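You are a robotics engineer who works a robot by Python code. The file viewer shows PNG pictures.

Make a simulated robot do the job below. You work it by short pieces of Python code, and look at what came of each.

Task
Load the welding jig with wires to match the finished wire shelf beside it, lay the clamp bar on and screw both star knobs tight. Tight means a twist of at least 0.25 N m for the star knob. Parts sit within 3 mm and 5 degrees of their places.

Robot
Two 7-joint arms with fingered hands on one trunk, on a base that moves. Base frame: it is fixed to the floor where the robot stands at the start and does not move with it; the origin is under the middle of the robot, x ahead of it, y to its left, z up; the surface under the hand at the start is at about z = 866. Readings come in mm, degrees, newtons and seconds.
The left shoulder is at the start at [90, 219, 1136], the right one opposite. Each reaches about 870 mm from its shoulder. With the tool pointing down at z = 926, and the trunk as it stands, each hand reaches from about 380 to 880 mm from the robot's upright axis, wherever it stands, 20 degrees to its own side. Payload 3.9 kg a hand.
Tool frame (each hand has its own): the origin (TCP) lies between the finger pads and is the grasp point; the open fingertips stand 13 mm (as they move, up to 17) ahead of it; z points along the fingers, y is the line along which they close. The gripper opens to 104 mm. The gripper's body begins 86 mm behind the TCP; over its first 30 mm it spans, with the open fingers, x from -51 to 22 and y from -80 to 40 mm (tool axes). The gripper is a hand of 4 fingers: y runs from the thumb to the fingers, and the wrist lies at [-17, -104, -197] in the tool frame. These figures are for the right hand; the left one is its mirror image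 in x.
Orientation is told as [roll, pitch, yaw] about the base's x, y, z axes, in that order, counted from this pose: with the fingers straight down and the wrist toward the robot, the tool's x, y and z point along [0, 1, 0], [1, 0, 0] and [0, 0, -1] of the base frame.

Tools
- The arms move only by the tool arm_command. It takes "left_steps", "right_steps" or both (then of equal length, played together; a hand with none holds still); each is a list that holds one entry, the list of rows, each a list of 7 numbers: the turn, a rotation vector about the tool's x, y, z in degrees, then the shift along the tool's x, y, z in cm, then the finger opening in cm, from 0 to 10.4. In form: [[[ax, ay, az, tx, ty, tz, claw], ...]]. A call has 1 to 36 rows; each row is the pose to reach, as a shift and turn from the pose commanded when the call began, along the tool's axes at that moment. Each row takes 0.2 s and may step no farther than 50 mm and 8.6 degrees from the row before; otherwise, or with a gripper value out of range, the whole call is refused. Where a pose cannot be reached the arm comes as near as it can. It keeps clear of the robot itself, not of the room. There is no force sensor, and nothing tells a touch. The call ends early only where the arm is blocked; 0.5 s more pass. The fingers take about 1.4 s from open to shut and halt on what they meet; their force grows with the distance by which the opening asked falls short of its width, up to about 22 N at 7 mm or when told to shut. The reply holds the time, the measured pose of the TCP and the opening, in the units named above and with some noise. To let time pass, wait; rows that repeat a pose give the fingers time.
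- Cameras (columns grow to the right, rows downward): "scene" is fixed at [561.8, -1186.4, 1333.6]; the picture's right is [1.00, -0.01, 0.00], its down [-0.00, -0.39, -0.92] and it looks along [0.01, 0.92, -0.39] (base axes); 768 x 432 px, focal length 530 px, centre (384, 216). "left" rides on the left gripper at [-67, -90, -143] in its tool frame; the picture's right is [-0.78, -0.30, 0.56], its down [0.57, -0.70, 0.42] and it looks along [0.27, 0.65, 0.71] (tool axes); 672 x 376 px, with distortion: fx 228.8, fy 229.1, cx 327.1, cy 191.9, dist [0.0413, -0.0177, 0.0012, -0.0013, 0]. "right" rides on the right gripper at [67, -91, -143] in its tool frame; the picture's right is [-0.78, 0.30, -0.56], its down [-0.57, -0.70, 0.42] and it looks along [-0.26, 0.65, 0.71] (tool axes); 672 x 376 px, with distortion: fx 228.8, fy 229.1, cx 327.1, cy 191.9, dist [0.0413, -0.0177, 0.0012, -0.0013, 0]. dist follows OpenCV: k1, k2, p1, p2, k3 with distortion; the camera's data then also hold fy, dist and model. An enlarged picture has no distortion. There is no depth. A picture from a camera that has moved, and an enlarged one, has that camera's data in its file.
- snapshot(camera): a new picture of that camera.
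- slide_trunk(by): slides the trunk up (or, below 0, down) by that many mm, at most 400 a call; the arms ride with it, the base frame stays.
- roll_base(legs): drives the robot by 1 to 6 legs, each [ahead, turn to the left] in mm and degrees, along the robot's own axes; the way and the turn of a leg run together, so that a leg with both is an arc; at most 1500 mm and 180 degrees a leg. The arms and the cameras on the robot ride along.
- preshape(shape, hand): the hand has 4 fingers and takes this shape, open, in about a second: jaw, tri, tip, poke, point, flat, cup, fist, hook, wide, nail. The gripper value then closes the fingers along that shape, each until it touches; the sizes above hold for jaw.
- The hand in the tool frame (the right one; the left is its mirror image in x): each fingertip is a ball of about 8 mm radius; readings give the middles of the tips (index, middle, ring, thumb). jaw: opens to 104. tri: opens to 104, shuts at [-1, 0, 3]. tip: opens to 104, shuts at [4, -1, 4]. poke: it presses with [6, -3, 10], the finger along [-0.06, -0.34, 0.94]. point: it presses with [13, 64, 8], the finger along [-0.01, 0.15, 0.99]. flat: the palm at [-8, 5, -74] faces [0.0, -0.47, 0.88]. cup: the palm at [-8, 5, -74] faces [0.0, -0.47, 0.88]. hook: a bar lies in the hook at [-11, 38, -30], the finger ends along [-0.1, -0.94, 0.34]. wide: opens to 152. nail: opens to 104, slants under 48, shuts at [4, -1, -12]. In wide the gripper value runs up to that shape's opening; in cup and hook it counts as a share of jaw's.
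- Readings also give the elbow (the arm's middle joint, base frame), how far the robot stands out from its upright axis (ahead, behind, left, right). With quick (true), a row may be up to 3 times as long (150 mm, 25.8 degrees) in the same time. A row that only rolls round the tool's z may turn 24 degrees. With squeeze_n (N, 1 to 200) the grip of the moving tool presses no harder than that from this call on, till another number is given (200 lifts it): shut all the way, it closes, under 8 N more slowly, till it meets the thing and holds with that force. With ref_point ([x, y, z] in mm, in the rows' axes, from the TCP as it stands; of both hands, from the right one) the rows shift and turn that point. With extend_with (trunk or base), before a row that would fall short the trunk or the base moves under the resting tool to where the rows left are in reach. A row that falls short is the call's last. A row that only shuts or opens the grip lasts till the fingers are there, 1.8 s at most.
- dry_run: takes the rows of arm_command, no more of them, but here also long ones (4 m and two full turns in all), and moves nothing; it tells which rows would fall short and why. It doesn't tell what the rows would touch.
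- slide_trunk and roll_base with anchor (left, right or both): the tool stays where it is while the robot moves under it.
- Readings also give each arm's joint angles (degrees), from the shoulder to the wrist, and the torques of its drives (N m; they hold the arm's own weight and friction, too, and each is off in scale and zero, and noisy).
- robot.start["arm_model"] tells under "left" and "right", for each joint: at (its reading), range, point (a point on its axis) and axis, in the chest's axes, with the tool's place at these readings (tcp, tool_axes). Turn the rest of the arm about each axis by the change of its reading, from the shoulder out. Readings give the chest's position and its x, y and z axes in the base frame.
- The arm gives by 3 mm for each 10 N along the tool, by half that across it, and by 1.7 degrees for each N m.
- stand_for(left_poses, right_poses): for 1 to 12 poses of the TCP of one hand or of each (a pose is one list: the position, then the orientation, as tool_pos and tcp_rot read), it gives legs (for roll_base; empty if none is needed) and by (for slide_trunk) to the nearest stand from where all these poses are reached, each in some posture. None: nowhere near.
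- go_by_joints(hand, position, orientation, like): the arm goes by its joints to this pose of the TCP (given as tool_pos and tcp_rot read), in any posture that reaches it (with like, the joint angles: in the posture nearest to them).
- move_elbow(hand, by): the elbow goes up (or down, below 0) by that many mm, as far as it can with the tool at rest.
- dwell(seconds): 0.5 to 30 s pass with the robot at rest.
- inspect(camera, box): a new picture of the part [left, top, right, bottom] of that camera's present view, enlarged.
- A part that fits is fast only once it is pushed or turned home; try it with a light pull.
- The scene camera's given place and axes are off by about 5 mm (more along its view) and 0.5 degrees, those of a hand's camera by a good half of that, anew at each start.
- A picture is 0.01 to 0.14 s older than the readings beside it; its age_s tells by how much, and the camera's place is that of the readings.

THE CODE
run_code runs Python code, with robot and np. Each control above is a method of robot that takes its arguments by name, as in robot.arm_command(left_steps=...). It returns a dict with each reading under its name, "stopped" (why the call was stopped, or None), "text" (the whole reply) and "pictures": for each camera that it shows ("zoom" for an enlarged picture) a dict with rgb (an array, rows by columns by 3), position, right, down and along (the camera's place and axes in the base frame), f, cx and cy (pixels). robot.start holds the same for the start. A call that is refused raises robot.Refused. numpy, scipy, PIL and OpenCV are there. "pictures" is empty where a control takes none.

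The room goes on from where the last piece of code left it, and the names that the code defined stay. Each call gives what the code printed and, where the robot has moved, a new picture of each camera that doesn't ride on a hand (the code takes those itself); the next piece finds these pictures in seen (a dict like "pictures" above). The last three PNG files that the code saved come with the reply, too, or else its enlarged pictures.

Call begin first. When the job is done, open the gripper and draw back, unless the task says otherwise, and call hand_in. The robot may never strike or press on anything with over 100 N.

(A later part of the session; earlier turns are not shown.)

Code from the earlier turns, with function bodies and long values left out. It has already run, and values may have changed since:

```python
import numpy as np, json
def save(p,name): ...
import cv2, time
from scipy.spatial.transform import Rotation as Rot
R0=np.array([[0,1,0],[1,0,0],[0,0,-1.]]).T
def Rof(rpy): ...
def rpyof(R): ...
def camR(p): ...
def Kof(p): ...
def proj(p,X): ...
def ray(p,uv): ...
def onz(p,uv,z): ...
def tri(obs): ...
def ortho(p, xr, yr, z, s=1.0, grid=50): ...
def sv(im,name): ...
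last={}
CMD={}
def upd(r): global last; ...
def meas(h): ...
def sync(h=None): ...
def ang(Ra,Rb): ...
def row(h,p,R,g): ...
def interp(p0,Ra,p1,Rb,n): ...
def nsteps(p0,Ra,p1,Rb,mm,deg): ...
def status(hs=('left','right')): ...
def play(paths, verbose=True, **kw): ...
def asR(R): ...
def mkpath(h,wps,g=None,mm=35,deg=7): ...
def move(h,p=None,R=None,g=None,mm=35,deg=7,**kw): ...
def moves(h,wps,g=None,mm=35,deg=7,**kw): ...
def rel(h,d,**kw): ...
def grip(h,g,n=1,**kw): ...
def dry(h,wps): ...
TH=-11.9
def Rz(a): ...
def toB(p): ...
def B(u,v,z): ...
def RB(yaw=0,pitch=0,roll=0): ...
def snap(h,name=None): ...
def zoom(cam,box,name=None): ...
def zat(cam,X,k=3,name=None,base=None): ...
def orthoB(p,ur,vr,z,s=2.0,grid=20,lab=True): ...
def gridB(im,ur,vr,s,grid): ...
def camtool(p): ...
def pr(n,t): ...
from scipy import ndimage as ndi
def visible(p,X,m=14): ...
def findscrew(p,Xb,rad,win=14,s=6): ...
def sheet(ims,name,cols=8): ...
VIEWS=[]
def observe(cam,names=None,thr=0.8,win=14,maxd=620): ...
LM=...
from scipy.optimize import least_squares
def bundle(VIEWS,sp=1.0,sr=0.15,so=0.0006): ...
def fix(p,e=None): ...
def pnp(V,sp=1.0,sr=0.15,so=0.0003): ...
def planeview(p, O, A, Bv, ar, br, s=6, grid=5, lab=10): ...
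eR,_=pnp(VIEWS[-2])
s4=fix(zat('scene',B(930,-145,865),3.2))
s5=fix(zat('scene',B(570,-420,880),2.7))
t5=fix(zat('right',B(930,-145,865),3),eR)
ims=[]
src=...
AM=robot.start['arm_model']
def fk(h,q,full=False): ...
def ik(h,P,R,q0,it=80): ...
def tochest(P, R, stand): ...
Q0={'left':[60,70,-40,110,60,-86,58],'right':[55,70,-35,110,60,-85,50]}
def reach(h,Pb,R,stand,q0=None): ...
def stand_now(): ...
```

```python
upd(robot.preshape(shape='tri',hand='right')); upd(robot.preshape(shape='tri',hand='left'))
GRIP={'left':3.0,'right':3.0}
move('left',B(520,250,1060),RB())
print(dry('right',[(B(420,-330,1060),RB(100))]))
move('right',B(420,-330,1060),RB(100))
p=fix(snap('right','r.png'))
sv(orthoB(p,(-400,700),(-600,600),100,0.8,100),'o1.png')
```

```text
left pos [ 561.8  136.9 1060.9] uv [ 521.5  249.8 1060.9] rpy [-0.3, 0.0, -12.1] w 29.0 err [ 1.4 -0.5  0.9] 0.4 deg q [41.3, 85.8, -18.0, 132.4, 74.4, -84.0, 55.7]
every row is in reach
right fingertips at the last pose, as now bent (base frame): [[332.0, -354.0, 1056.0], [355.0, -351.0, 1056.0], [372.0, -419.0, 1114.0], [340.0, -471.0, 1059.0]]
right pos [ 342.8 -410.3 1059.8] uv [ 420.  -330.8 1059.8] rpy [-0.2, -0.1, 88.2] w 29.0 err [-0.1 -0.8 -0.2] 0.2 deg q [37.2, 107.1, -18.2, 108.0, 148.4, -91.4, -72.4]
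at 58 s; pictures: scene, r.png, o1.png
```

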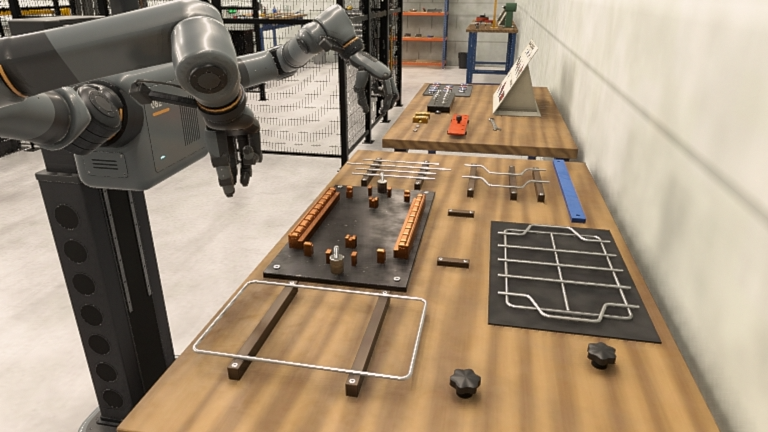

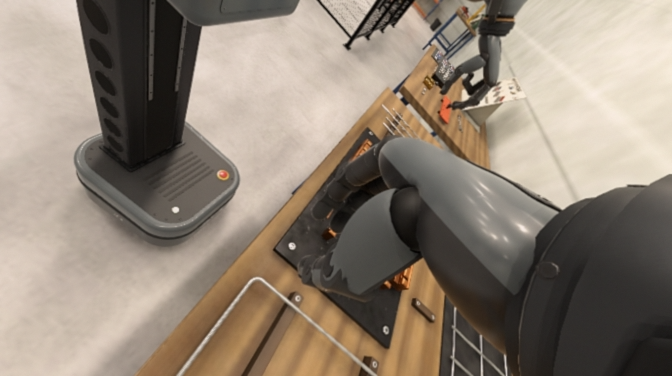

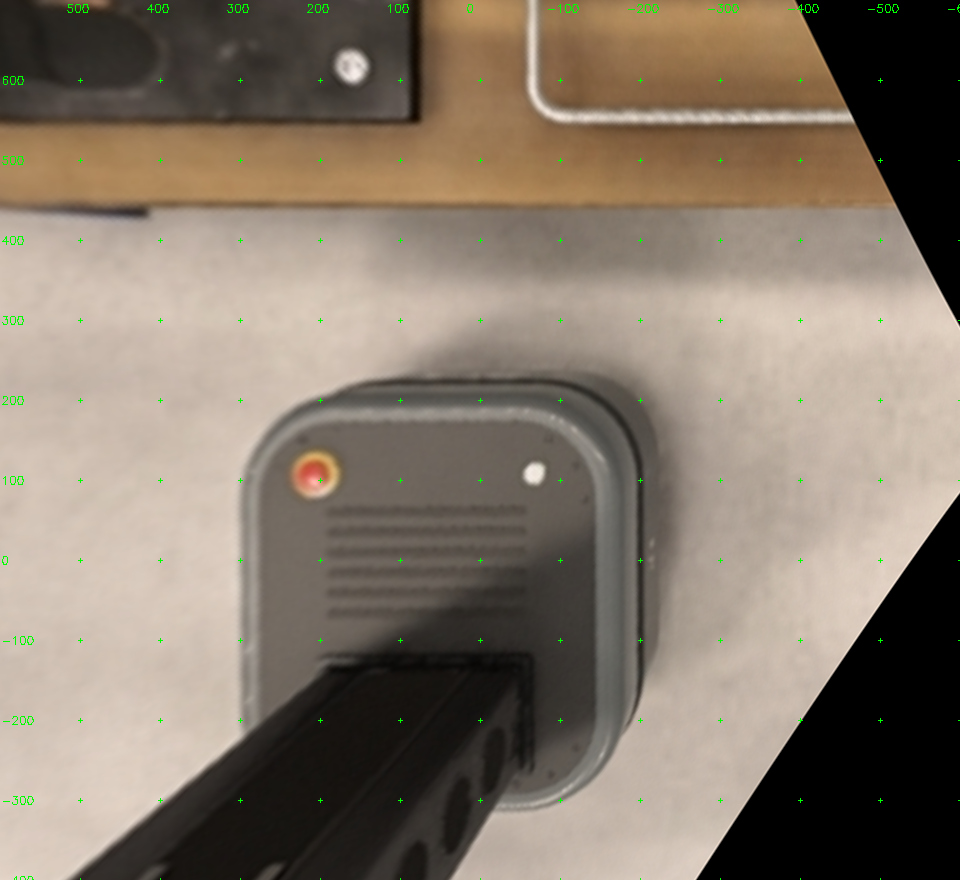

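```python
def ends(cu,cv,z,a):
    d=np.array([np.cos(np.radians(a)),np.sin(np.radians(a)),0])*150; c=np.array([cu,cv,z]); return c+d,c-d
for cz in (1122,1200):
  for name,(cu,cv,z,a),hs in [('pick',(574,-418,884,0),(-25,-35,-45)),('mid',(570,-250,960,45),(-10,-20)),('place',(554.5,-37.7,893,90),(0,10,20))]:
    for hd in hs:
        pl,pr_=ends(cu,cv,z,a); out=''
        for h,P in(('left',pl),('right',pr_)):
            q,e,mg=reach(h,P,RB(a),(0,0,hd,cz)); out+=' | %s e%.1f m%.0f'%(np.round(q).astype(int),e,mg)
        print(cz,name,hd,out)
```

```text
1122 pick -25  | [  90  -13 -110    2   91  -60   69] e90.6 m0 | [ 33  72 -38 124  56 -60  33] e0.0 m20
1122 pick -35  | [  94   14 -112   36   88  -61   85] e51.2 m34 | [ 48  58 -51 115  56 -62  30] e0.0 m29
1122 pick -45  | [ 79  21 -70  30  47 -72  77] e0.0 m28 | [ 58  44 -58 106  57 -61  26] e0.0 m38
1122 mid -10  | [104  13 -99  55  83 -91 116] e0.0 m24 | [ 22  83 -12 120 101 -66 -18] e0.0 m24
1122 mid -20  | [ 106   32 -104   75   86  -91  125] e0.0 m24 | [ 46  70 -33 113  96 -69 -18] e0.0 m31
1122 place 0  | [ 117   34 -119   99  107  -86  162] e0.0 m10 | [ 47  63 -37 101 106 -76 -51] e0.0 m39
1122 place 10  | [ 117   19 -116   87  109  -87  156] e0.0 m16 | [ 26  75 -19 108 108 -75 -51] e0.0 m36
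1122 place 20  | [ 116    6 -111   73  107  -90  150] e0.0 m22 | [ -5  79   9 113 111 -75 -52] e0.0 m31
1200 pick -25  | [  82  -14 -116    2   91  -55   74] e105.3 m0 | [ 28  67 -45 119  46 -52  34] e0.0 m25
1200 pick -35  | [  84    2 -116   17   90  -56   80] e63.6 m15 | [ 41  54 -55 110  47 -55  29] e0.0 m34
1200 pick -45  | [  81   11 -113   15   88  -56   79] e8.1 m13 | [ 51  40 -61 101  49 -55  25] e0.0 m43
1200 mid -10  | [ 92   9 -92  52  68 -91 118] e0.0 m24 | [ 19  81 -20 119  95 -57 -21] e0.0 m25
1200 mid -20  | [ 94  30 -99  73  74 -91 128] e0.0 m24 | [ 39  67 -37 112  90 -62 -21] e0.0 m32
1200 place 0  | [ 100   34 -112   96   94  -90  167] e0.0 m5 | [ 41  59 -40  97 100 -72 -56] e0.0 m43
1200 place 10  | [ 103   18 -111   83   96  -89  161] e0.0 m11 | [ 23  70 -25 105 103 -69 -56] e0.0 m39
1200 place 20  | [ 102    3 -107   69   93  -92  153] e0.0 m19 | [ -4  76  -2 110 106 -67 -57] e0.0 m34
at 58 s; pictures: none, as the robot has not moved
```

```python
t=time.time()
for st in [(0,-200),(60,-200),(60,-300),(0,-300)]:
  for name,(cu,cv,z,a),hs in [('pick',(574,-418,884,0),(-20,-35)),('place',(554.5,-37.7,893,90),(20,35))]:
    for hd in hs:
        pl,pr_=ends(cu,cv,z,a); out=''
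        for h,P in(('left',pl),('right',pr_)):
            q,e,mg=reach(h,P,RB(a),(*st,hd,1170)); out+=' | %s e%.1f m%.0f'%(np.round(q).astype(int),e,mg)
        print(st,name,hd,out)
print(time.time()-t)
```

```text
(0, -200) pick -20  | [ 72  20 -71  56  39 -71  78] e0.0 m43 | [ 35  54 -58 134  25 -76  61] e0.0 m10
(0, -200) pick -35  | [ 61  48 -67  81  39 -76  87] e0.0 m39 | [ 53  40 -72 122  31 -71  59] e0.0 m22
(0, -200) place 20  | [  93   35 -102   88   76  -92  143] e0.0 m23 | [ 33  68 -36 116  90 -60 -27] e0.0 m28
(0, -200) place 35  | [ 94   9 -98  64  73 -91 131] e0.0 m24 | [ -6  89  -5 125 100 -48 -29] e0.0 m19
(60, -200) pick -20  | [ 71  27 -75  76  39 -78  89] e0.0 m37 | [ 12  45 -45 143  14 -85  47] e0.0 m1
(60, -200) pick -35  | [ 62  53 -72  95  40 -81  97] e0.0 m34 | [ 42  44 -68 134  24 -77  57] e0.0 m10
(60, -200) place 20  | [  94   44 -103  105   75  -93  151] e0.0 m21 | [ 24  72 -32 129  84 -58 -19] e0.0 m15
(60, -200) place 35  | [  98   21 -102   87   77  -90  142] e0.0 m25 | [-25  92   9 136  95 -42 -22] e0.0 m8
(60, -300) pick -20  | [ 63  46 -72  95  37 -78  89] e0.0 m37 | [ 34  40 -70 140  11 -92  69] e0.0 m4
(60, -300) pick -35  | [ 49  69 -63 110  37 -79  95] e0.0 m34 | [ 57  32 -83 131  22 -83  76] e0.0 m13
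(60, -300) place 20  | [ 84  55 -96 103  64 -93 138] e0.0 m22 | [ 42  58 -49 121  74 -59  -7] e0.0 m23
(60, -300) place 35  | [ 89  31 -96  85  66 -90 131] e0.0 m25 | [ 15  77 -26 133  75 -53  -4] e0.0 m11
(0, -300) pick -20  | [ 63  40 -68  80  38 -73  79] e0.0 m42 | [ 52  43 -76 131  23 -82  78] e0.0 m13
(0, -300) pick -35  | [ 50  64 -60  97  39 -74  86] e0.0 m41 | [ 64  27 -82 120  29 -76  74] e0.0 m24
(0, -300) place 20  | [ 84  45 -94  86  65 -91 132] e0.0 m24 | [ 47  55 -49 109  81 -59 -17] e0.0 m35
(0, -300) place 35  | [ 85  17 -89  61  60 -91 120] e0.0 m24 | [ 23  76 -31 121  84 -53 -14] e0.0 m23
3.0225765705108643
at 58 s; pictures: none, as the robot has not moved
```

```python
src='''
def corr(h,p,R):
    pm,Rm=meas(h); p0,Ra=CMD[h]
    return p0+(np.asarray(p)-pm), R@Rm.T@Ra
def fine(T,n=3,tol=0.5,tola=0.3,verbose=True):
    # T: hand -> (p,R) wanted as measured
    for i in range(n):
        if all(np.linalg.norm(meas(h)[0]-p)<tol and ang(meas(h)[1],R)<tola for h,(p,R) in T.items()): break
        if any(np.linalg.norm(meas(h)[0]-p)>8 for h,(p,R) in T.items()): print('fine: too far'); break
        play({h:[(*corr(h,p,R),GRIP[h])] for h,(p,R) in T.items()},verbose=False)
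    if verbose:
        for h,(p,R) in T.items(): print(h,'at',toB(meas(h)[0]),'off',toB(meas(h)[0]-p),'%.2f deg'%ang(meas(h)[1],R),'w',last[h+'_gripper_width'])
def roll(legs,**kw):
    c0=np.array(last['chest position']); A0=Rz(last['robot x, y, heading'][2])
    r=upd(robot.roll_base(legs=legs,**kw))
    if r['stopped']: print('!!',r['text'][:400])
    sync(); print('stand',stand_now())
def trunk(by,**kw):
    r=upd(robot.slide_trunk(by=by,**kw))
    if r['stopped']: print('!!',r['text'][:400])
    sync(); print('stand',stand_now())
def shape(h,s):
    r=upd(robot.preshape(shape=s,hand=h)); GRIP[h]=10.4 if s!='wide' else 15.2
def tube(im,p,pts,r=2.3,col=(255,0,255),step=6):
    pts=np.array(pts,float)
    for a,b in zip(pts[:-1],pts[1:]):
        n=max(2,int(np.linalg.norm(b-a)/step)); P=(a+np.linspace(0,1,n+1)[:,None]*(b-a))@Rz(TH).T
        d=Rz(TH)@(b-a); s=np.cross(P-p['position'],d); s/=np.linalg.norm(s,axis=1)[:,None]
        for sg in (1,-1):
            Q=P+sg*r*s; ok=((Q-p['position'])@p['along']>10)
            for uv in proj(p,Q[ok]):
                if abs(uv).max()<3000: cv2.circle(im,(int(round(uv[0]*8)),int(round(uv[1]*8))),8,col,-1,cv2.LINE_AA,3)
    return im
def loc(h,names=None,nmax=5,verbose=True):
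    p=snap(h); c=[(np.linalg.norm(B(*v[0])-p['position']),n) for n,v in LM.items() if visible(fix(p),B(*v[0])) and (names is None or n in names)]
    ns=[n for d,n in sorted(c)][:nmax]
    if not ns: print('no landmarks'); return np.zeros(6)
    V,ims=observe(h,ns,thr=0.74,maxd=900); VIEWS.pop()
    if not V['obs']: print('no landmarks found'); return np.zeros(6)
    e,res=pnp(V)
    if verbose: print('loc',h,list(V['obs']),'shift',np.round(toB(e[:3]),2),'rot',np.round(e[3:],2),'maxres %.1f'%abs(res).max())
    return e
'''
open('h8.py','w').write(src); exec(src)
move('right',B(480,-250,1080),RB(0)); move('left',B(500,220,1080),RB(0))
roll([[0,-90],[250,0],[0,60]])
status()
```

```text
right pos [ 417.2 -344.2 1080.3] uv [ 479.2 -250.8 1080.3] rpy [-0.2, -0.2, -11.8] w 29.0 err [-0.9 -0.6  0.3] 0.3 deg q [18.5, 135.1, 1.4, 137.6, 105.4, -47.3, 55.4]
left pos [ 534.7  110.  1081.4] uv [ 500.5  217.9 1081.4] rpy [0.0, -0.1, -11.7] w 31.4 err [ 0.1 -2.2  1.4] 0.2 deg q [47.4, 83.4, -19.6, 136.1, 75.4, -89.9, 61.5]
stand [   3.7 -250.3  -28.8 1115.6]
left pos [ 473.2 -409.2 1080.2] uv [ 547.4 -302.8 1080.2] rpy [0.0, -0.1, -40.6] w 31.4 err [0. 0. 0.] 0.0 deg q [47.2, 83.4, -19.6, 136.0, 75.3, -89.8, 61.3]
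right pos [ 148.3 -749.3 1080.3] uv [ 299.6 -702.6 1080.3] rpy [0.1, 0.1, -40.6] w 29.0 err [0. 0. 0.] 0.0 deg q [18.5, 134.5, 1.4, 137.3, 105.9, -47.7, 54.6]
at 71 s; pictures: scene
```

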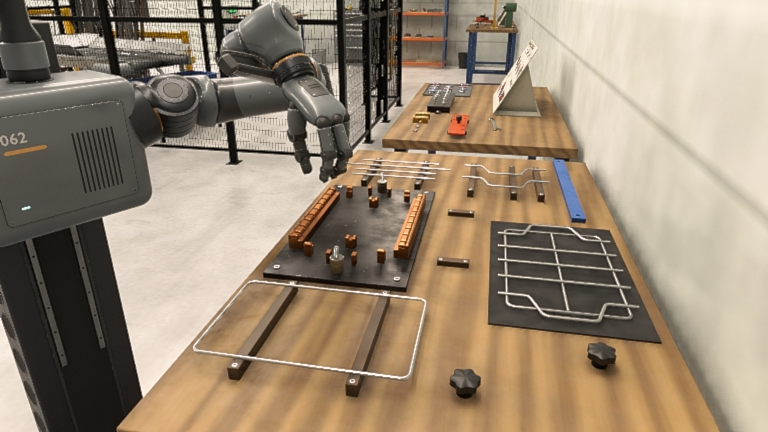

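```python
trunk(50)
FC=np.array([573.8,-417.3,880.7])
pl,pr_=ends(*FC,0)
print(dry('left',[(B(pl[0],pl[1],1060),RB(0)),(B(pl[0],pl[1],960),RB(0)),(B(pl[0],pl[1],884),RB(0))])[:300])
move('left',B(pl[0],pl[1],1060),RB(0)); move('left',B(pl[0],pl[1],960),RB(0))
print(dry('right',[(B(pr_[0],pr_[1],1060),RB(0)),(B(pr_[0],pr_[1],960),RB(0)),(B(pr_[0],pr_[1],884),RB(0))])[:300])
print(last['left_elbow'],last['right_elbow'])
```

```text
stand [   5.5 -250.7  -28.8 1162.6]
every row is in reach
left fingertips at the last pose, as now bent (base frame): [[642.0, -571.0, 879.0], [646.0, -551.0, 879.0], [621.0, -527.0, 937.0], [599.0, -553.0, 881.0]]
left pos [ 623.5 -557.9 1059. ] uv [ 725.1 -417.3 1059. ] rpy [0.3, 0.0, -12.2] w 31.6 err [ 1.3 -0.3 -1. ] 0.4 deg q [70.2, 48.5, -52.3, 87.1, 45.8, -92.8, 73.3]
left pos [ 622.3 -559.1  958.1] uv [ 724.2 -418.8  958.1] rpy [0.3, 0.0, -12.2] w 31.6 err [ 0.1 -1.5 -1.9] 0.4 deg q [62.8, 47.4, -57.6, 87.3, 40.4, -84.6, 78.3]
right hand would fall short: row 2, 3, 4 (row 2: joint 1, 2 at its end (1 is at the shoulder); short by 65.0 mm and 6.0 degrees; another posture of the arm reaches the last pose; with extend_with the robot looks for a place from which the rows are in reach)
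right fingertips at the last pose, as now 
[439.7, -182.7, 1110.0] [-281.6, -610.6, 1368.9]
at 76 s; pictures: scene
```

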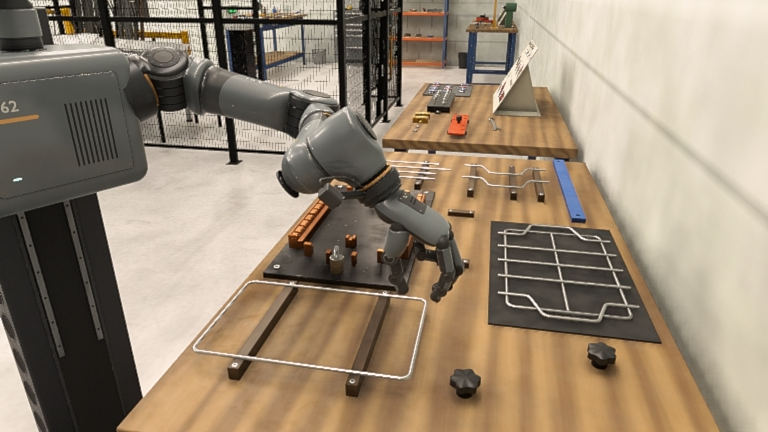

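```python
src='''
def joints(h,Pb,R,like=None):
    if like is None:
        like,e,mg=reach(h,Pb,R,stand_now()); print('like',like,e,mg)
    r=upd(robot.go_by_joints(hand=h,position=[float(x) for x in B(*Pb)],orientation=[float(x) for x in rpyof(R)],like=[float(x) for x in like]))
    if r['stopped']: print('!!',r['text'][:400])
    CMD[h]=(B(*Pb),R)
    if np.linalg.norm(meas(h)[0]-B(*Pb))>6: sync(h)
    status([h])
'''
open('h9.py','w').write(src); exec(src)
joints('right',(400,-600,1030),RB(-10))
print(dry('right',[(B(pr_[0],pr_[1],1000),RB(0)),(B(pr_[0],pr_[1],960),RB(0)),(B(pr_[0],pr_[1],884),RB(0))])[:300])
print(last['left_elbow'],last['right_elbow'])
```

```text
like [ 53.4  71.2 -44.4 135.4  60.2 -76.6  56.1] 2.6713761742846053e-13 8.591819467420208
right pos [ 268.7 -670.1 1030.1] uv [ 401.1 -600.3 1030.1] rpy [0.0, -0.2, -21.8] w 29.0 err [ 1.  -0.5  0.1] 0.2 deg q [52.8, 70.3, -43.7, 135.4, 59.5, -77.2, 55.9]
every row is in reach
right fingertips at the last pose, as now bent (base frame): [[353.0, -492.0, 880.0], [348.0, -511.0, 880.0], [316.0, -524.0, 938.0], [305.0, -491.0, 881.0]]
[439.7, -182.7, 1110.0] [-158.0, -752.8, 1145.0]
at 78 s; pictures: scene
```

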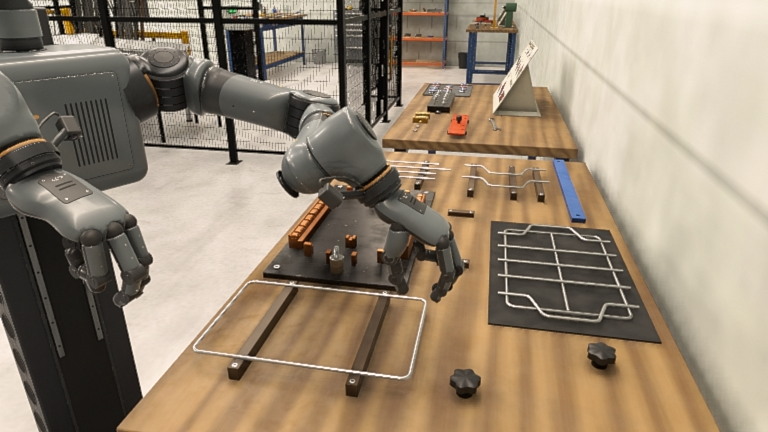

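```python
moves('right',[(B(pr_[0],pr_[1],980),RB(0)),(B(pr_[0],pr_[1],920),RB(0))]); move('left',B(pl[0],pl[1],920),RB(0))
fine({'left':(B(pl[0],pl[1],920),RB(0)),'right':(B(pr_[0],pr_[1],920),RB(0))})
eL=loc('left'); eR=loc('right')
def frameline(c,a=0,R=None):
    pts=[]
    for (sx,sy,a0) in[(1,1,0),(-1,1,90),(-1,-1,180),(1,-1,270)]:
        for t in np.radians(a0+np.linspace(0,90,4)): pts.append([sx*(150-12)+12*np.cos(t),sy*(95-12)+12*np.sin(t),0])
    pts.append(pts[0]); return np.array(pts)@(Rz(a) if R is None else R).T+np.array(c)
ims=[]
for h,e,P in(('left',eL,pl),('right',eR,pr_)):
    p=fix(snap(h),e); ims.append(tube(p['rgb'].copy(),p,frameline(FC)))
    p=fix(zat(h,B(P[0],P[1]+(-50 if h=='left' else 50),881),3),e); ims.append(tube(p['rgb'].copy(),p,frameline(FC)))
sheet(ims,'s.png',2)
```

```text
right pos [ 328.8 -494.7  920.6] uv [ 423.7 -416.3  920.6] rpy [-0.1, 0.0, -12.1] w 29.0 err [0.2 1.  0.6] 0.2 deg q [57.3, 41.6, -70.7, 130.3, 32.7, -80.6, 69.0]
left pos [ 621.3 -556.8  918.2] uv [ 722.8 -416.7  918.2] rpy [0.3, 0.0, -12.2] w 31.6 err [-0.9  0.8 -1.8] 0.4 deg q [59.6, 46.1, -59.1, 86.0, 37.3, -81.3, 79.8]
left at [ 721.9 -418.7  920.2] off [-1.9 -1.4  0.2] 0.37 deg w 31.6
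right at [ 423.8 -417.3  922.1] off [-0.   0.   2.1] 0.52 deg w 29.0
loc left ['BRn', 'FfR'] shift [ 0.1 -0.3  0.1] rot [0.  0.  0.1] maxres 0.1
loc right ['PFR', 'PNR', 'FfL', 'FnL'] shift [-0.1 -0.4  1. ] rot [ 0.3  0.  -0. ] maxres 0.7
at 84 s; pictures: scene, s.png
```

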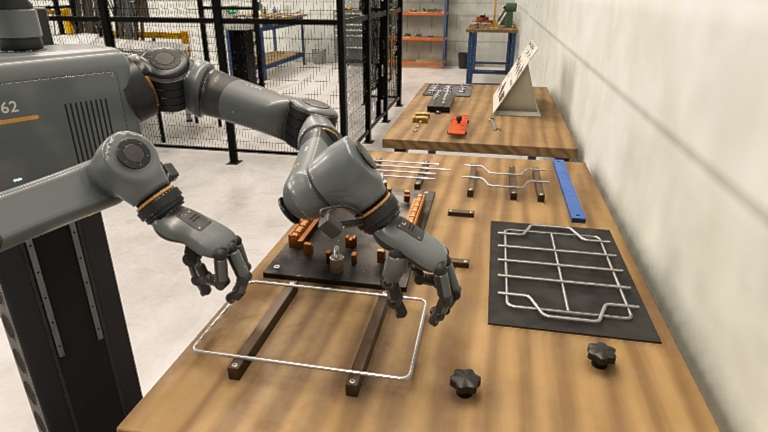

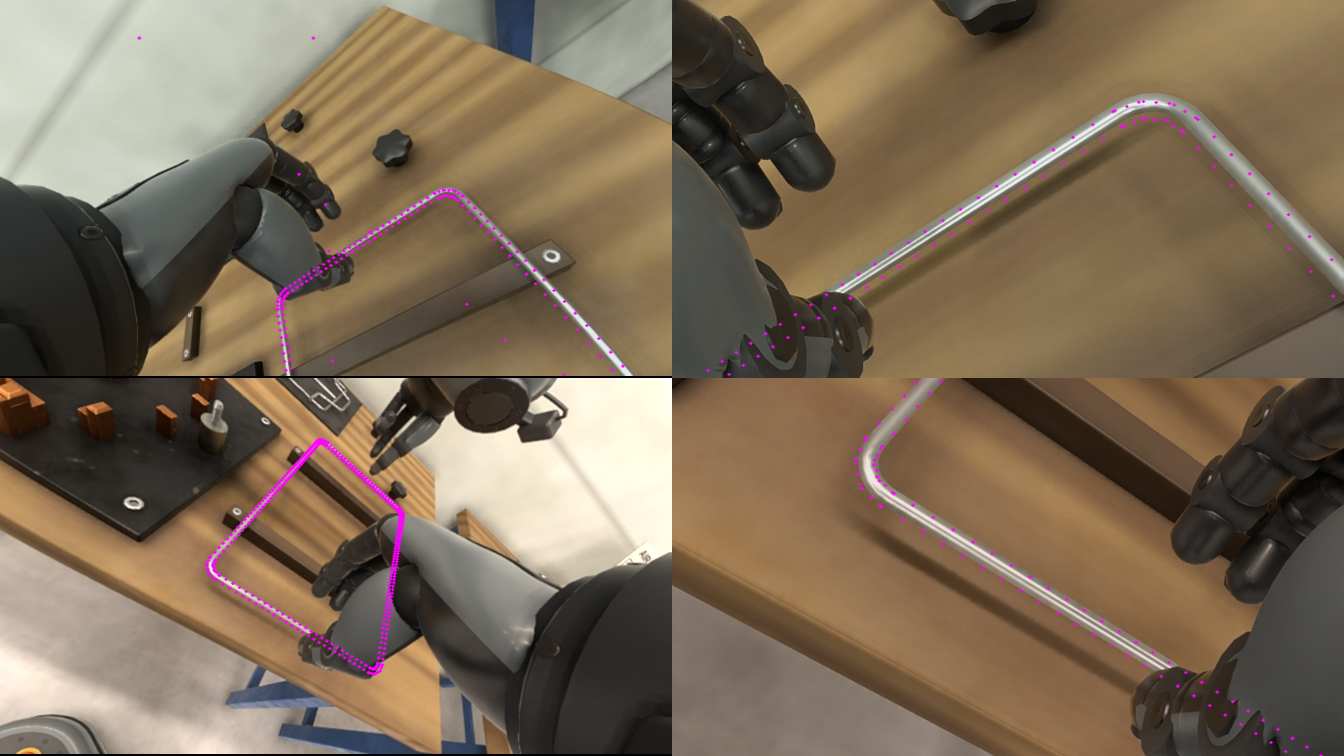

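```python
src='''
def strip(p,P,d,half=8,L=6,s=8):
    # P,d in base frame; profile across the wire, seen square to the ray
    n=np.cross(P-p['position'],d); n/=np.linalg.norm(n)
    t=np.arange(-half*s,half*s+1)/s; l=np.linspace(-L,L,13)
    Q=P+l[:,None,None]*d+t[None,:,None]*n; uv=proj(p,Q).astype(np.float32)
    H,W=p['rgb'].shape[:2]
    if (Q[0,0]-p['position'])@p['along']<20 or uv.min()<1 or uv[...,0].max()>W-2 or uv[...,1].max()>H-2: return None
    return t,cv2.remap(p['rgb'],uv[...,0],uv[...,1],cv2.INTER_LINEAR).astype(float),n
def wirehit(p,P,d,r=2.3,half=8,L=6,s=8):
    o=strip(p,P,d,half,L,s)
    if o is None: return None
    t,I,n=o; pr=np.median(I,0); mmpx=np.linalg.norm(P-p['position'])/p['f']
    lg=np.log(pr+12); F=np.stack([lg.mean(1),3*(lg[:,0]-lg[:,2])],1)
    F=ndi.gaussian_filter1d(F,max(1,0.3*mmpx*s),axis=0); k=int(round(r*s)); dl=int(round(max(0.5,1.0*mmpx)*s))
    best=[]
    for i in range(k+2*dl,len(t)-k-2*dl):
        a=np.linalg.norm(F[i-k-dl]-F[i-k+dl]); b=np.linalg.norm(F[i+k+dl]-F[i+k-dl])
        oa=np.linalg.norm(F[i-k-dl]-F[i-k-2*dl]); ob=np.linalg.norm(F[i+k+dl]-F[i+k+2*dl])
        ins=F[i-k:i+k+1]; out=(F[i-k-dl]+F[i+k+dl])/2
        c=np.minimum(np.linalg.norm(ins-F[i-k-dl],axis=1),np.linalg.norm(ins-F[i+k+dl],axis=1))
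        best.append((np.sqrt(a*b)-0.7*(oa+ob)+np.minimum(c,0.8).mean()*(1 if ins[:,0].mean()>out[0]-0.1 else 0),i))
    if not best: return None
    sc,i=max(best)
    return P+t[i]*n,sc,t[i]
def wireobs(p,segs,r=2.3,half=8,step=12,thr=0.6,handmask=None):
    # segs: list of (a,b) in bench coords -> list of (seg index, fraction, camera pos, ray dir)
    out=[]
    for k,(a,b) in enumerate(segs):
        a=B(*a);b=B(*b); Ln=np.linalg.norm(b-a); d=(b-a)/Ln
        for fr in np.linspace(6/Ln,1-6/Ln,max(1,int(Ln/step))):
            P=a+fr*(b-a)
            if handmask is not None and not visible(handmask,P,4): continue
            h=wirehit(p,P,d,r,half)
            if h and h[1]>thr: w=h[0]-p['position']; out.append((k,fr,p['position'],w/np.linalg.norm(w),h[1],h[0],p))
    return out
def pose6(x,pts,c): return (np.asarray(pts,float)-c)@Rot.from_rotvec(np.radians(x[3:])).as_matrix().T+c+x[:3]
def fitwire(segs,obs,sig=(5,5,5,3,3,3),c=None):
    S=np.array(segs,float); c=S.reshape(-1,3).mean(0) if c is None else np.array(c,float)
    K=np.array([o[0] for o in obs]); C=toB(np.array([o[2] for o in obs])); W=toB(np.array([o[3] for o in obs]))
    def f(x,split=False):
        T=pose6(x,S.reshape(-1,3),c).reshape(S.shape); a=T[K,0]; d=T[K,1]-a; n=np.cross(W,d); n/=np.linalg.norm(n,axis=1)[:,None]
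        r=((a-C)*n).sum(1)
        return r if split else np.r_[r/0.3,x/np.array(sig)]
    s=least_squares(f,np.zeros(6),loss='soft_l1'); s=least_squares(f,s.x,loss='cauchy'); r=f(s.x,True)
    return s.x,r,pose6(s.x,S.reshape(-1,3),c).reshape(S.shape)
def showfit(p,T,obs,r=2.3):
    im=p['rgb'].copy()
    for sg in T: tube(im,p,sg,r,step=8)
    for o in obs:
        if o[6] is p: uv=proj(p,o[5]); cv2.circle(im,(int(uv[0]),int(uv[1])),2,(0,255,0),-1)
    return im
def framesegs(c,a=0,R=None):
    S=np.array([[(150,-80,0),(150,80,0)],[(-150,-80,0),(-150,80,0)],[(-135,95,0),(135,95,0)],[(-135,-95,0),(135,-95,0)]],float)
    return S@(Rz(a) if R is None else R).T+np.array(c)
'''
open('h10.py','w').write(src); exec(src)
segs=framesegs(FC)
pL=fix(snap('left'),eL); pR=fix(snap('right'),eR)
P1=fix(zat('left',B(690,-490,881),2),eL); P2=fix(zat('right',B(470,-350,881),2),eR); P3=fix(zat('scene',B(574,-420,881),2.7))
obs=wireobs(P1,segs,handmask=pL)+wireobs(P2,segs,handmask=pR)+wireobs(P3,segs)
x,r,T=fitwire(segs,obs); print(x,len(r),np.median(abs(r)),(abs(r)<0.6).mean())
sheet([showfit(p,T,obs) for p in (P1,P2,P3)],'s.png',2)
o=strip(P1,B(724,-460,881),Rz(TH)@np.array([0,1.,0])); print(np.c_[o[0],np.median(o[1],0)][::3].T)
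```

```text
[ 0.7 -0.9  1.4  0.1 -0.1 -0.2] 106 0.16011733795496852 0.8962264150943396
[[ -8.   -7.6  -7.2  -6.9  -6.5  -6.1  -5.8  -5.4  -5.   -4.6  -4.2  -3.9  -3.5  -3.1  -2.8  -2.4  -2.   -1.6  -1.2  -0.9  -0.5  -0.1   0.2   0.6   1.    1.4
    1.8   2.1   2.5   2.9   3.2   3.6   4.    4.4   4.8   5.1   5.5   5.9   6.2   6.6   7.    7.4   7.8]
 [100.   91.   86.   83.   81.   82.   82.   82.   86.   93.  101.  113.  122.  127.  130.  131.  132.  126.  115.  111.  141.  213.  239.  205.  210.  238.
  206.  162.  153.  155.  157.  150.  149.  152.  153.  155.  156.  156.  155.  155.  155.  154.  154. ]
 [ 82.   74.   70.   68.   67.   67.   67.   67.   71.   76.   83.   93.  100.  104.  106.  107.  110.  109.  104.  106.  141.  216.  244.  210.  215.  242.
  209.  164.  156.  155.  150.  135.  127.  127.  127.  128.  129.  130.  129.  129.  128.  128.  128. ]
 [ 58.   51.   48.   45.   44.   44.   44.   43.   46.   50.   55.   64.   69.   71.   73.   74.   79.   83.   84.   93.  132.  211.  240.  206.  211.  237.
  203.  155.  143.  140.  129.  106.   90.   86.   85.   86.   87.   86.   86.   86.   86.   86.   85. ]]
at 84 s; pictures: s.png
```

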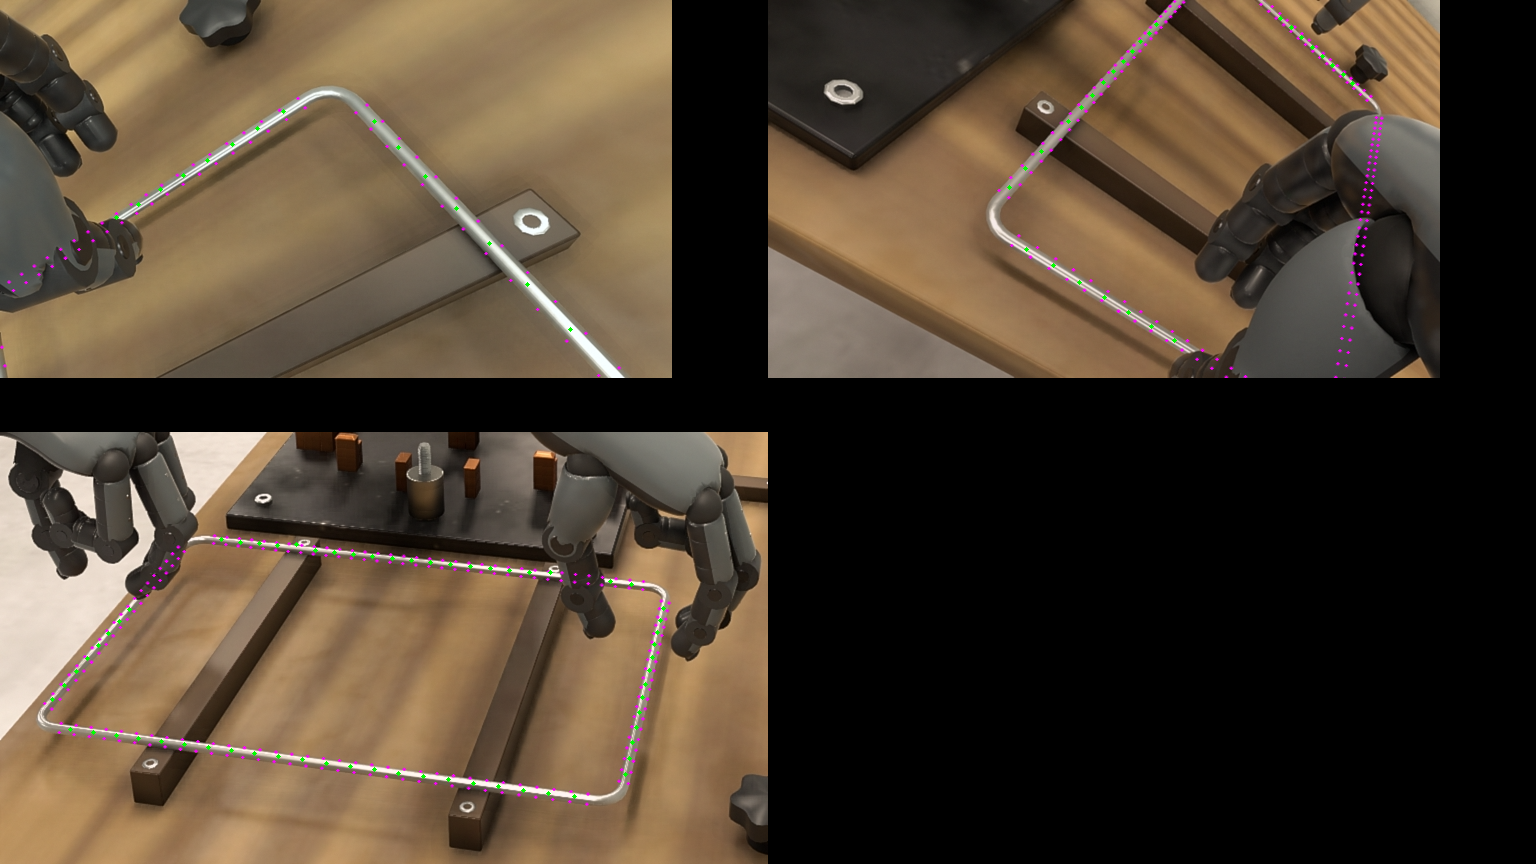

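```python
FC=np.array([574.5,-418.2,881.7]); pl,pr_=ends(*FC,-0.2)
np.set_printoptions(precision=2)
for d in [(0,0,0),(0,0,0),(1,0,0),(1,0,0),(1,0,0),(-3,0,0),(0,2,0),(0,-2,0),(0,0,2),(0,0,-2),(0,0,10),(0,0,-10)]:
    play({h:[(CMD[h][0]+B(*d),CMD[h][1],3.0)] for h in('left','right')},verbose=False)
    print(d,[ (toB(meas(h)[0]-CMD[h][0])) for h in('left','right')],last['chest position'],last['clock'])
eR=loc('right'); eL=loc('left')
```

```text
(0, 0, 0) [array([-1.26, -0.75, -0.2 ]), array([-0.23,  0.24,  1.5 ])] [-48.0, -246.4, 1165.3] 84.5
(0, 0, 0) [array([-1.33, -0.86, -0.1 ]), array([-0.23,  0.24,  1.5 ])] [-48.0, -246.4, 1165.3] 84.8
(1, 0, 0) [array([-0.06,  0.94, -1.4 ]), array([-0.58,  0.07,  0.1 ])] [-47.9, -246.4, 1165.3] 85.3
(1, 0, 0) [array([-0.92,  0.77, -1.4 ]), array([ 0.16,  1.05, -1.4 ])] [-48.1, -246.4, 1165.3] 85.7
(1, 0, 0) [array([-0.55, -0.37, -1.8 ]), array([ 0.75,  0.26, -0.8 ])] [-47.9, -246.4, 1165.3] 86.4
(-3, 0, 0) [array([-1.46, -0.28,  0.1 ]), array([ 0.54, -0.  ,  0.2 ])] [-48.3, -246.4, 1165.3] 87.0
(0, 2, 0) [array([-0.9,  0.4, -0.9]), array([-0.2 ,  1.01, -0.3 ])] [-48.1, -246.3, 1165.3] 87.4
(0, -2, 0) [array([-0.88,  0.36, -1.7 ]), array([ 0.81,  0.16, -0.6 ])] [-48.1, -246.4, 1165.3] 88.0
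(0, 0, 2) [array([ 0.49,  0.65, -1.3 ]), array([-0.66,  0.36,  0.3 ])] [-48.2, -246.4, 1165.3] 88.6
(0, 0, -2) [array([-0.19,  0.5 , -0.7 ]), array([ 1.5,  0.3, -0.6])] [-48.1, -246.4, 1165.3] 89.0
(0, 0, 10) [array([ 0.23, -0.53, -1.8 ]), array([-0.29,  1.05, -0.5 ])] [-47.4, -246.4, 1165.3] 89.8
(0, 0, -10) [array([-0.62,  0.1 , -1.  ]), array([-0.97, -0.12, -1.3 ])] [-47.4, -246.7, 1165.2] 90.5
loc right ['PFR', 'PNR', 'FfL', 'FnL'] shift [ 0.86 -1.05  0.49] rot [0.06 0.01 0.03] maxres 0.7
loc left ['BRn', 'FfR'] shift [ 0.17 -1.07  0.55] rot [-0.01 -0.    0.07] maxres 0.1
at 90 s; pictures: scene, 306_zoom.png, 309_zoom.png, 310_zoom.png
```

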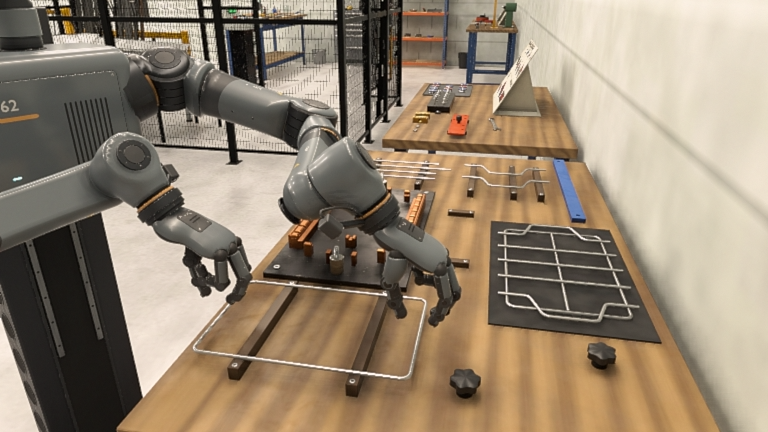

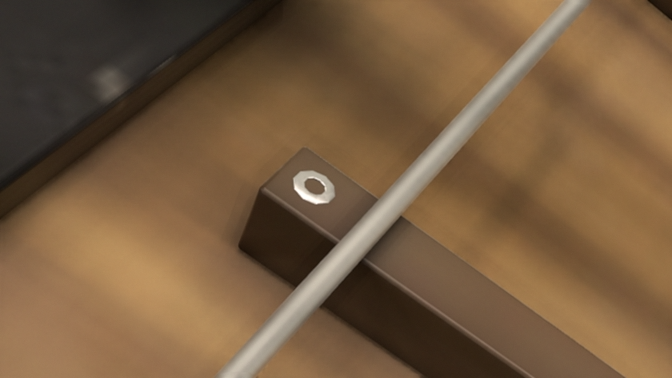

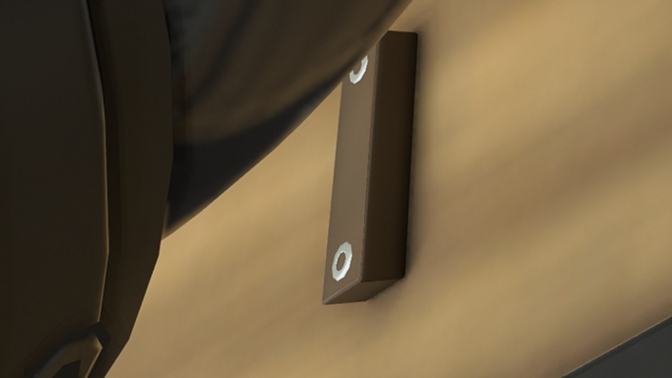

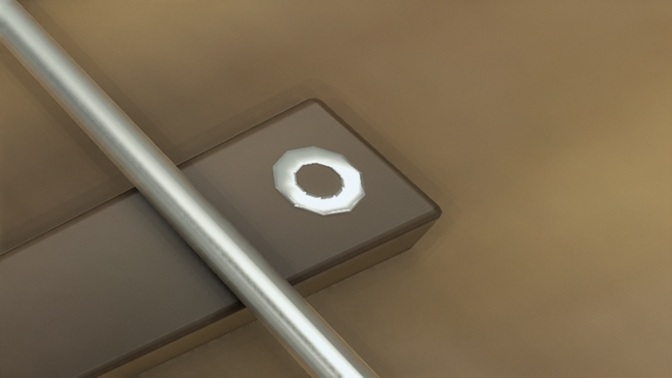

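```python
src='''
def trim(hs=('left','right'),k=0.5):
    for h in ([hs] if isinstance(hs,str) else hs):
        pm,Rm=meas(h); p0,Ra=CMD[h]
        CMD[h]=(p0+k*(pm-p0),Ra@Rot.from_rotvec(k*Rot.from_matrix(Ra.T@Rm).as_rotvec()).as_matrix())
def both(T,g=None,mm=20,deg=5,n=None,**kw):
    n=n or max(nsteps(*CMD[h],np.array(p),R,mm,deg) for h,(p,R) in T.items())
    return play({h:[(a,b,GRIP[h] if g is None else g) for a,b in interp(*CMD[h],np.array(p),R,n)] for h,(p,R) in T.items()},**kw)
def grips(g,hs=('left','right'),n=1,**kw): return play({h:[(CMD[h][0],CMD[h][1],g)]*n for h in hs},**kw)
def noimg(): sv(np.zeros((8,8,3),np.uint8),'n.png')
'''
open('h11.py','w').write(src); exec(src)
trim(k=0.6)
both({'left':(B(pl[0],pl[1],897),RB(-0.2)),'right':(B(pr_[0],pr_[1],897),RB(-0.2))},g=2.4,mm=12); trim(k=0.4)
both({'left':(B(pl[0],pl[1],884.2),RB(-0.2)),'right':(B(pr_[0],pr_[1],884.2),RB(-0.2))},mm=6)
ims=[zat('left',meas('left')[0],3)['rgb'],zat('right',meas('right')[0],3)['rgb']]
ims+=[zat('scene',meas('left')[0],6)['rgb'],zat('scene',meas('right')[0],6)['rgb']]
sheet(ims,'s.png',2)
```

```text
left pos [ 622.  -559.6  897.1] uv [ 724.02 -419.31  897.1 ] rpy [0.2, 0.0, -12.2] w 23.6 err [-0.59 -0.48  0.1 ] 0.2 deg q [57.9, 44.5, -59.6, 84.0, 35.4, -79.3, 80.2]
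right pos [ 329.4 -494.5  897.3] uv [ 424.29 -415.95  897.3 ] rpy [0.0, 0.1, -12.1] w 23.1 err [0.15 1.73 0.3 ] 0.1 deg q [55.5, 41.2, -73.4, 128.4, 29.2, -78.0, 69.3]
left pos [ 623.8 -559.1  883.3] uv [ 725.68 -418.45  883.3 ] rpy [-0.2, -0.1, -12.2] w 21.1 err [ 1.21  0.02 -0.9 ] 0.2 deg q [57.8, 44.8, -61.3, 83.7, 35.3, -77.5, 81.6]
right pos [ 329.1 -495.8  883.9] uv [ 424.26 -417.28  883.9 ] rpy [0.1, 0.1, -12.1] w 23.6 err [-0.15  0.43 -0.3 ] 0.1 deg q [54.6, 41.1, -74.3, 127.7, 27.8, -77.0, 69.3]
at 92 s; pictures: scene, s.png
```

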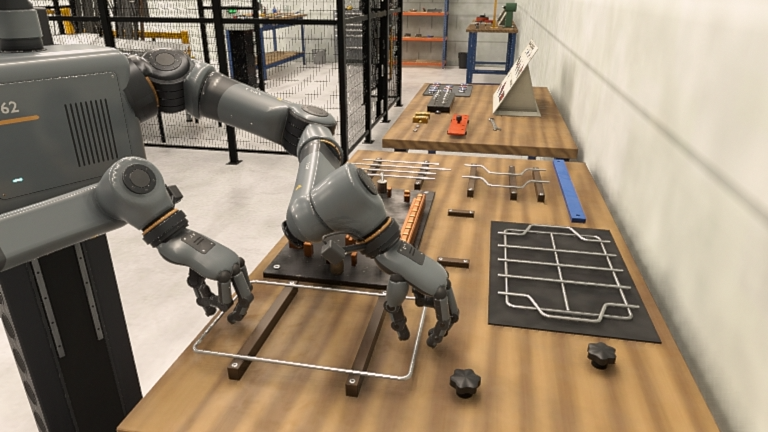

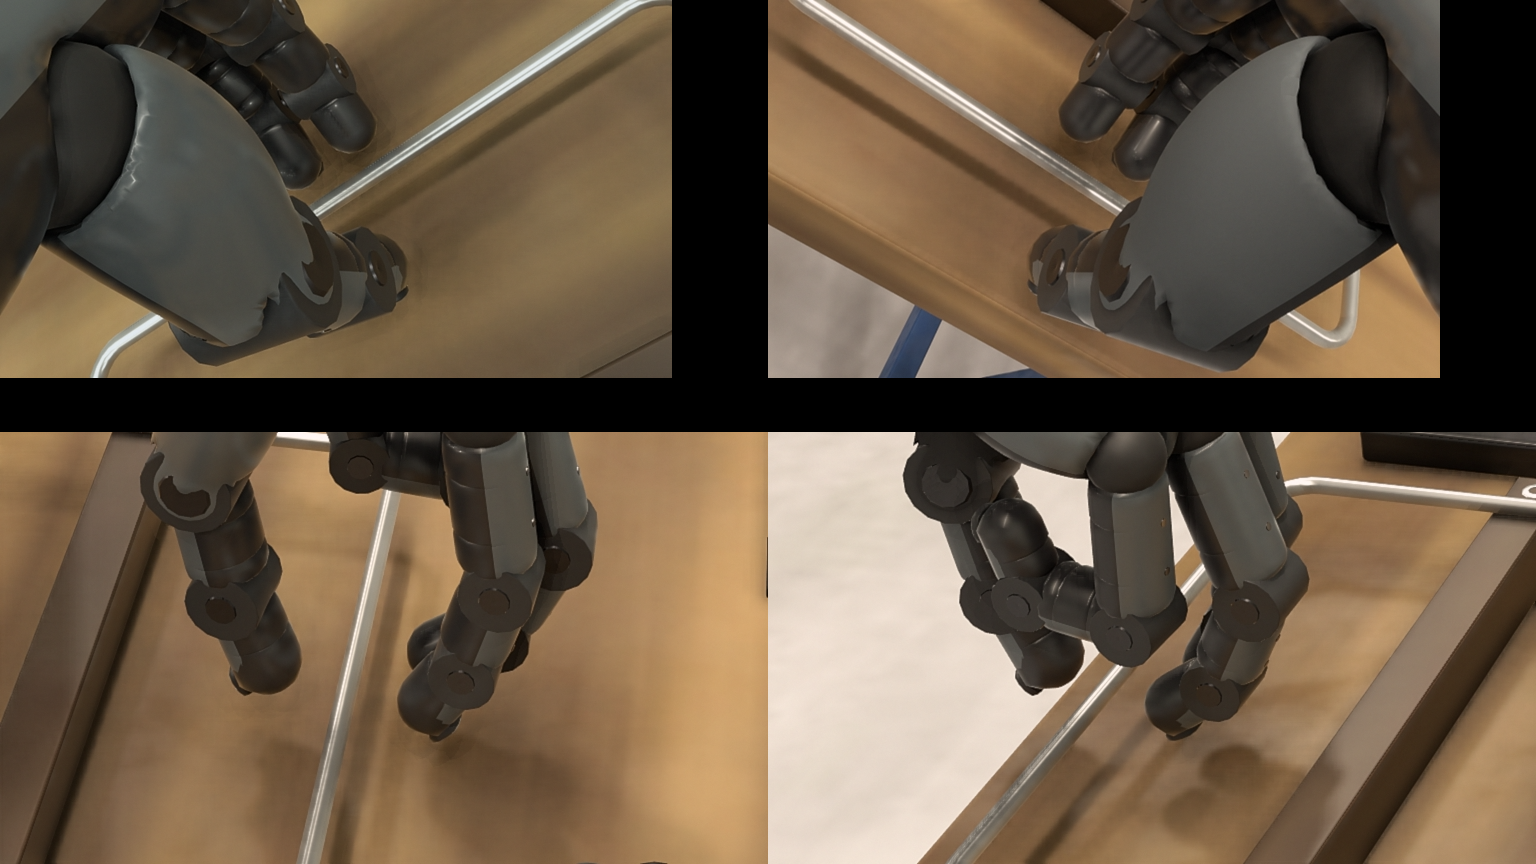

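```python
grips(1.0,verbose=False); grips(0.0,n=2)
def fingers(hs=('left','right')):
    for h in hs: print(h,last[h+'_gripper_width'],last[h+'_fingertips'])
fingers()
def look4(k=6):
    ims=[zat('left',meas('left')[0],4)['rgb'],zat('right',meas('right')[0],4)['rgb']]
    ims+=[zat('scene',meas('left')[0],k)['rgb'],zat('scene',meas('right')[0],k)['rgb']]
    sheet(ims,'s.png',2)
look4()
```

```text
left pos [ 624.1 -559.1  883.1] uv [ 725.98 -418.39  883.1 ] rpy [-0.2, -0.1, -12.1] w 0.1 err [ 1.51  0.02 -1.1 ] 0.2 deg q [57.8, 44.8, -61.3, 83.7, 35.3, -77.5, 81.6]
right pos [ 329.1 -495.8  883.5] uv [ 424.26 -417.28  883.5 ] rpy [0.0, 0.1, -12.1] w 0.7 err [-0.15  0.43 -0.7 ] 0.1 deg q [54.5, 41.1, -74.3, 127.7, 27.7, -77.1, 69.3]
left 0.1 [[-7.5, 4.6, 4.0], [10.0, 2.4, 1.7], [30.6, -6.3, -60.6], [-0.1, -3.1, 0.8]]
right 0.7 [[7.4, 5.5, 3.0], [-10.8, 2.7, 1.9], [-30.0, -7.5, -61.2], [-0.1, -0.9, 0.1]]
at 95 s; pictures: scene, s.png
```

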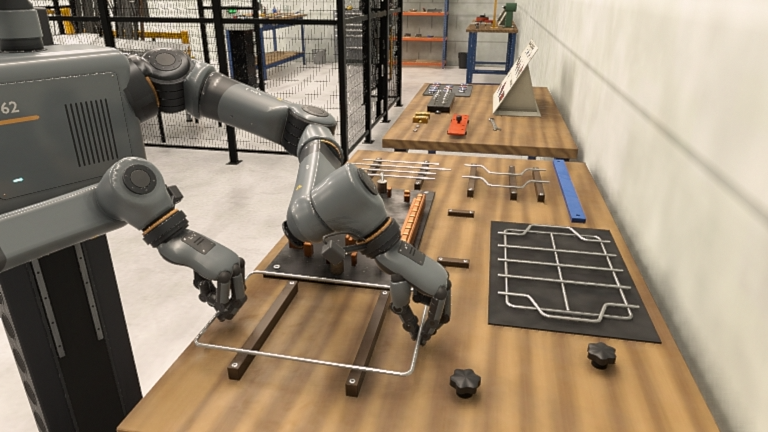

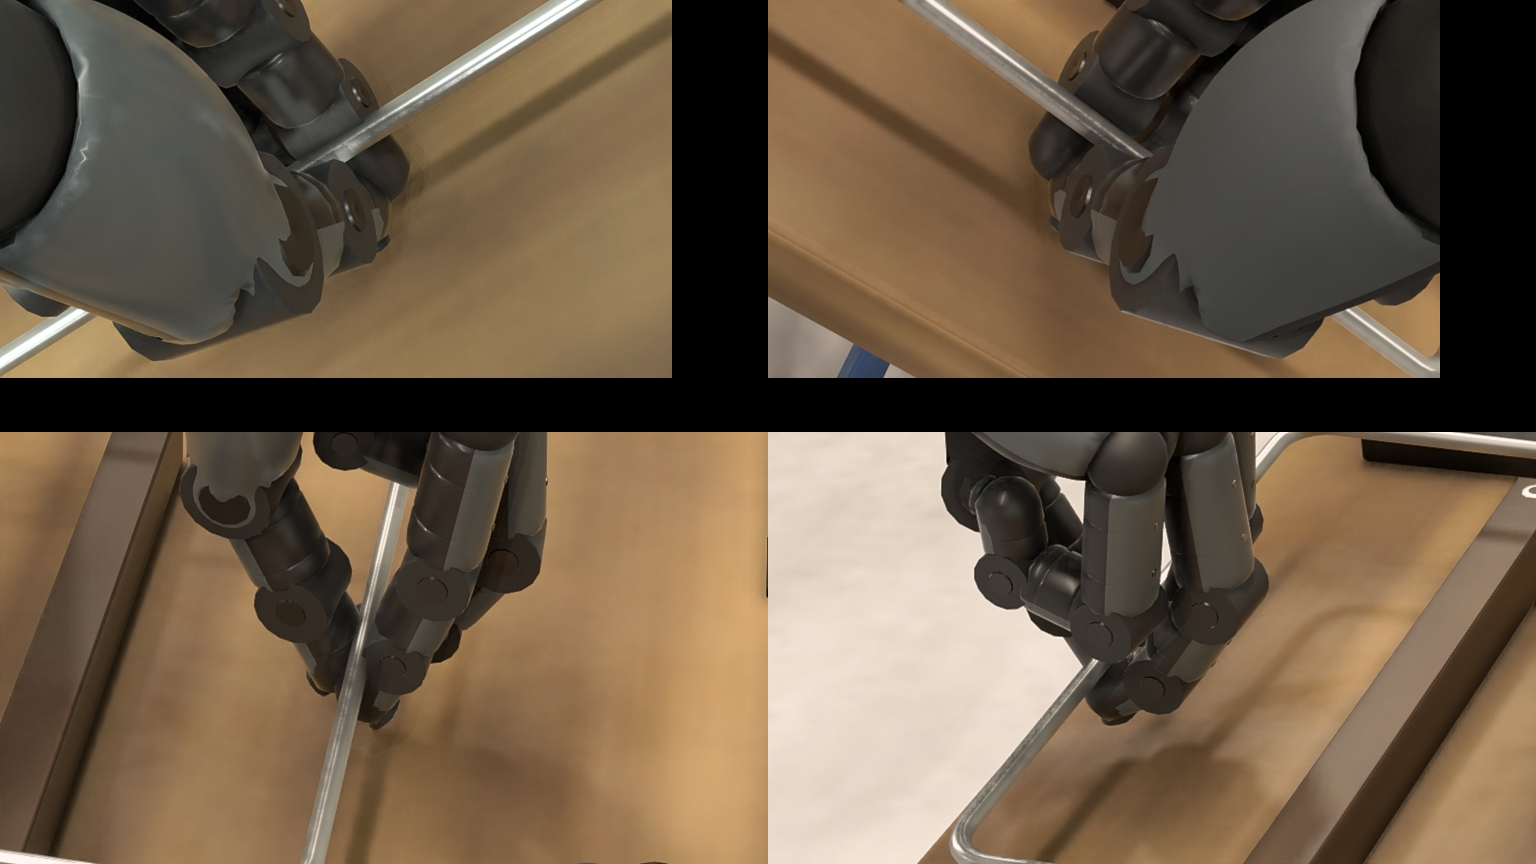

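```python
def measframe(c,a,zl=2,names=None,half=10,sig=(6,6,10,5,3,3),show=True,hs=('left','right'),R=None):
    segs=framesegs(c,a,R); pl,pr_=ends(*c,a); PP=[]; obs=[]
    for h in hs:
        e=loc(h,nmax=3,verbose=False); pm=fix(snap(h),e)
        t,Rt=meas(h); side=Rt[:,0]*(1 if h=='right' else -1)
        P=fix(zat(h,t+side*65+Rt[:,1]*(20 if h=='right' else -20),zl),e); PP.append((P,pm))
    PP.append((fix(zat('scene',B(*c),2.7)),None))
    T=segs
    for hf in (half,7):
        obs=sum([wireobs(P,T,2.5,hf,handmask=pm) for P,pm in PP],[])
        x,r,T=fitwire(segs,obs,sig,c)
    print('frame centre',np.array(c)+x[:3],'rot(u,v,z)',x[3:],'n',len(r),'med %.2f in %.2f'%(np.median(abs(r)),(abs(r)<0.6).mean()))
    if show: sheet([showfit(P,T,obs,2.5) for P,pm in PP],'s.png',2)
    return np.array(c)+x[:3],x[3:]
c,rv=measframe(FC+[0,0,10],0,half=14)
```

```text
frame centre [ 577.53 -416.35  893.58] rot(u,v,z) [ 2.63  0.18 -0.99] n 84 med 0.12 in 0.98
at 95 s; pictures: s.png
```

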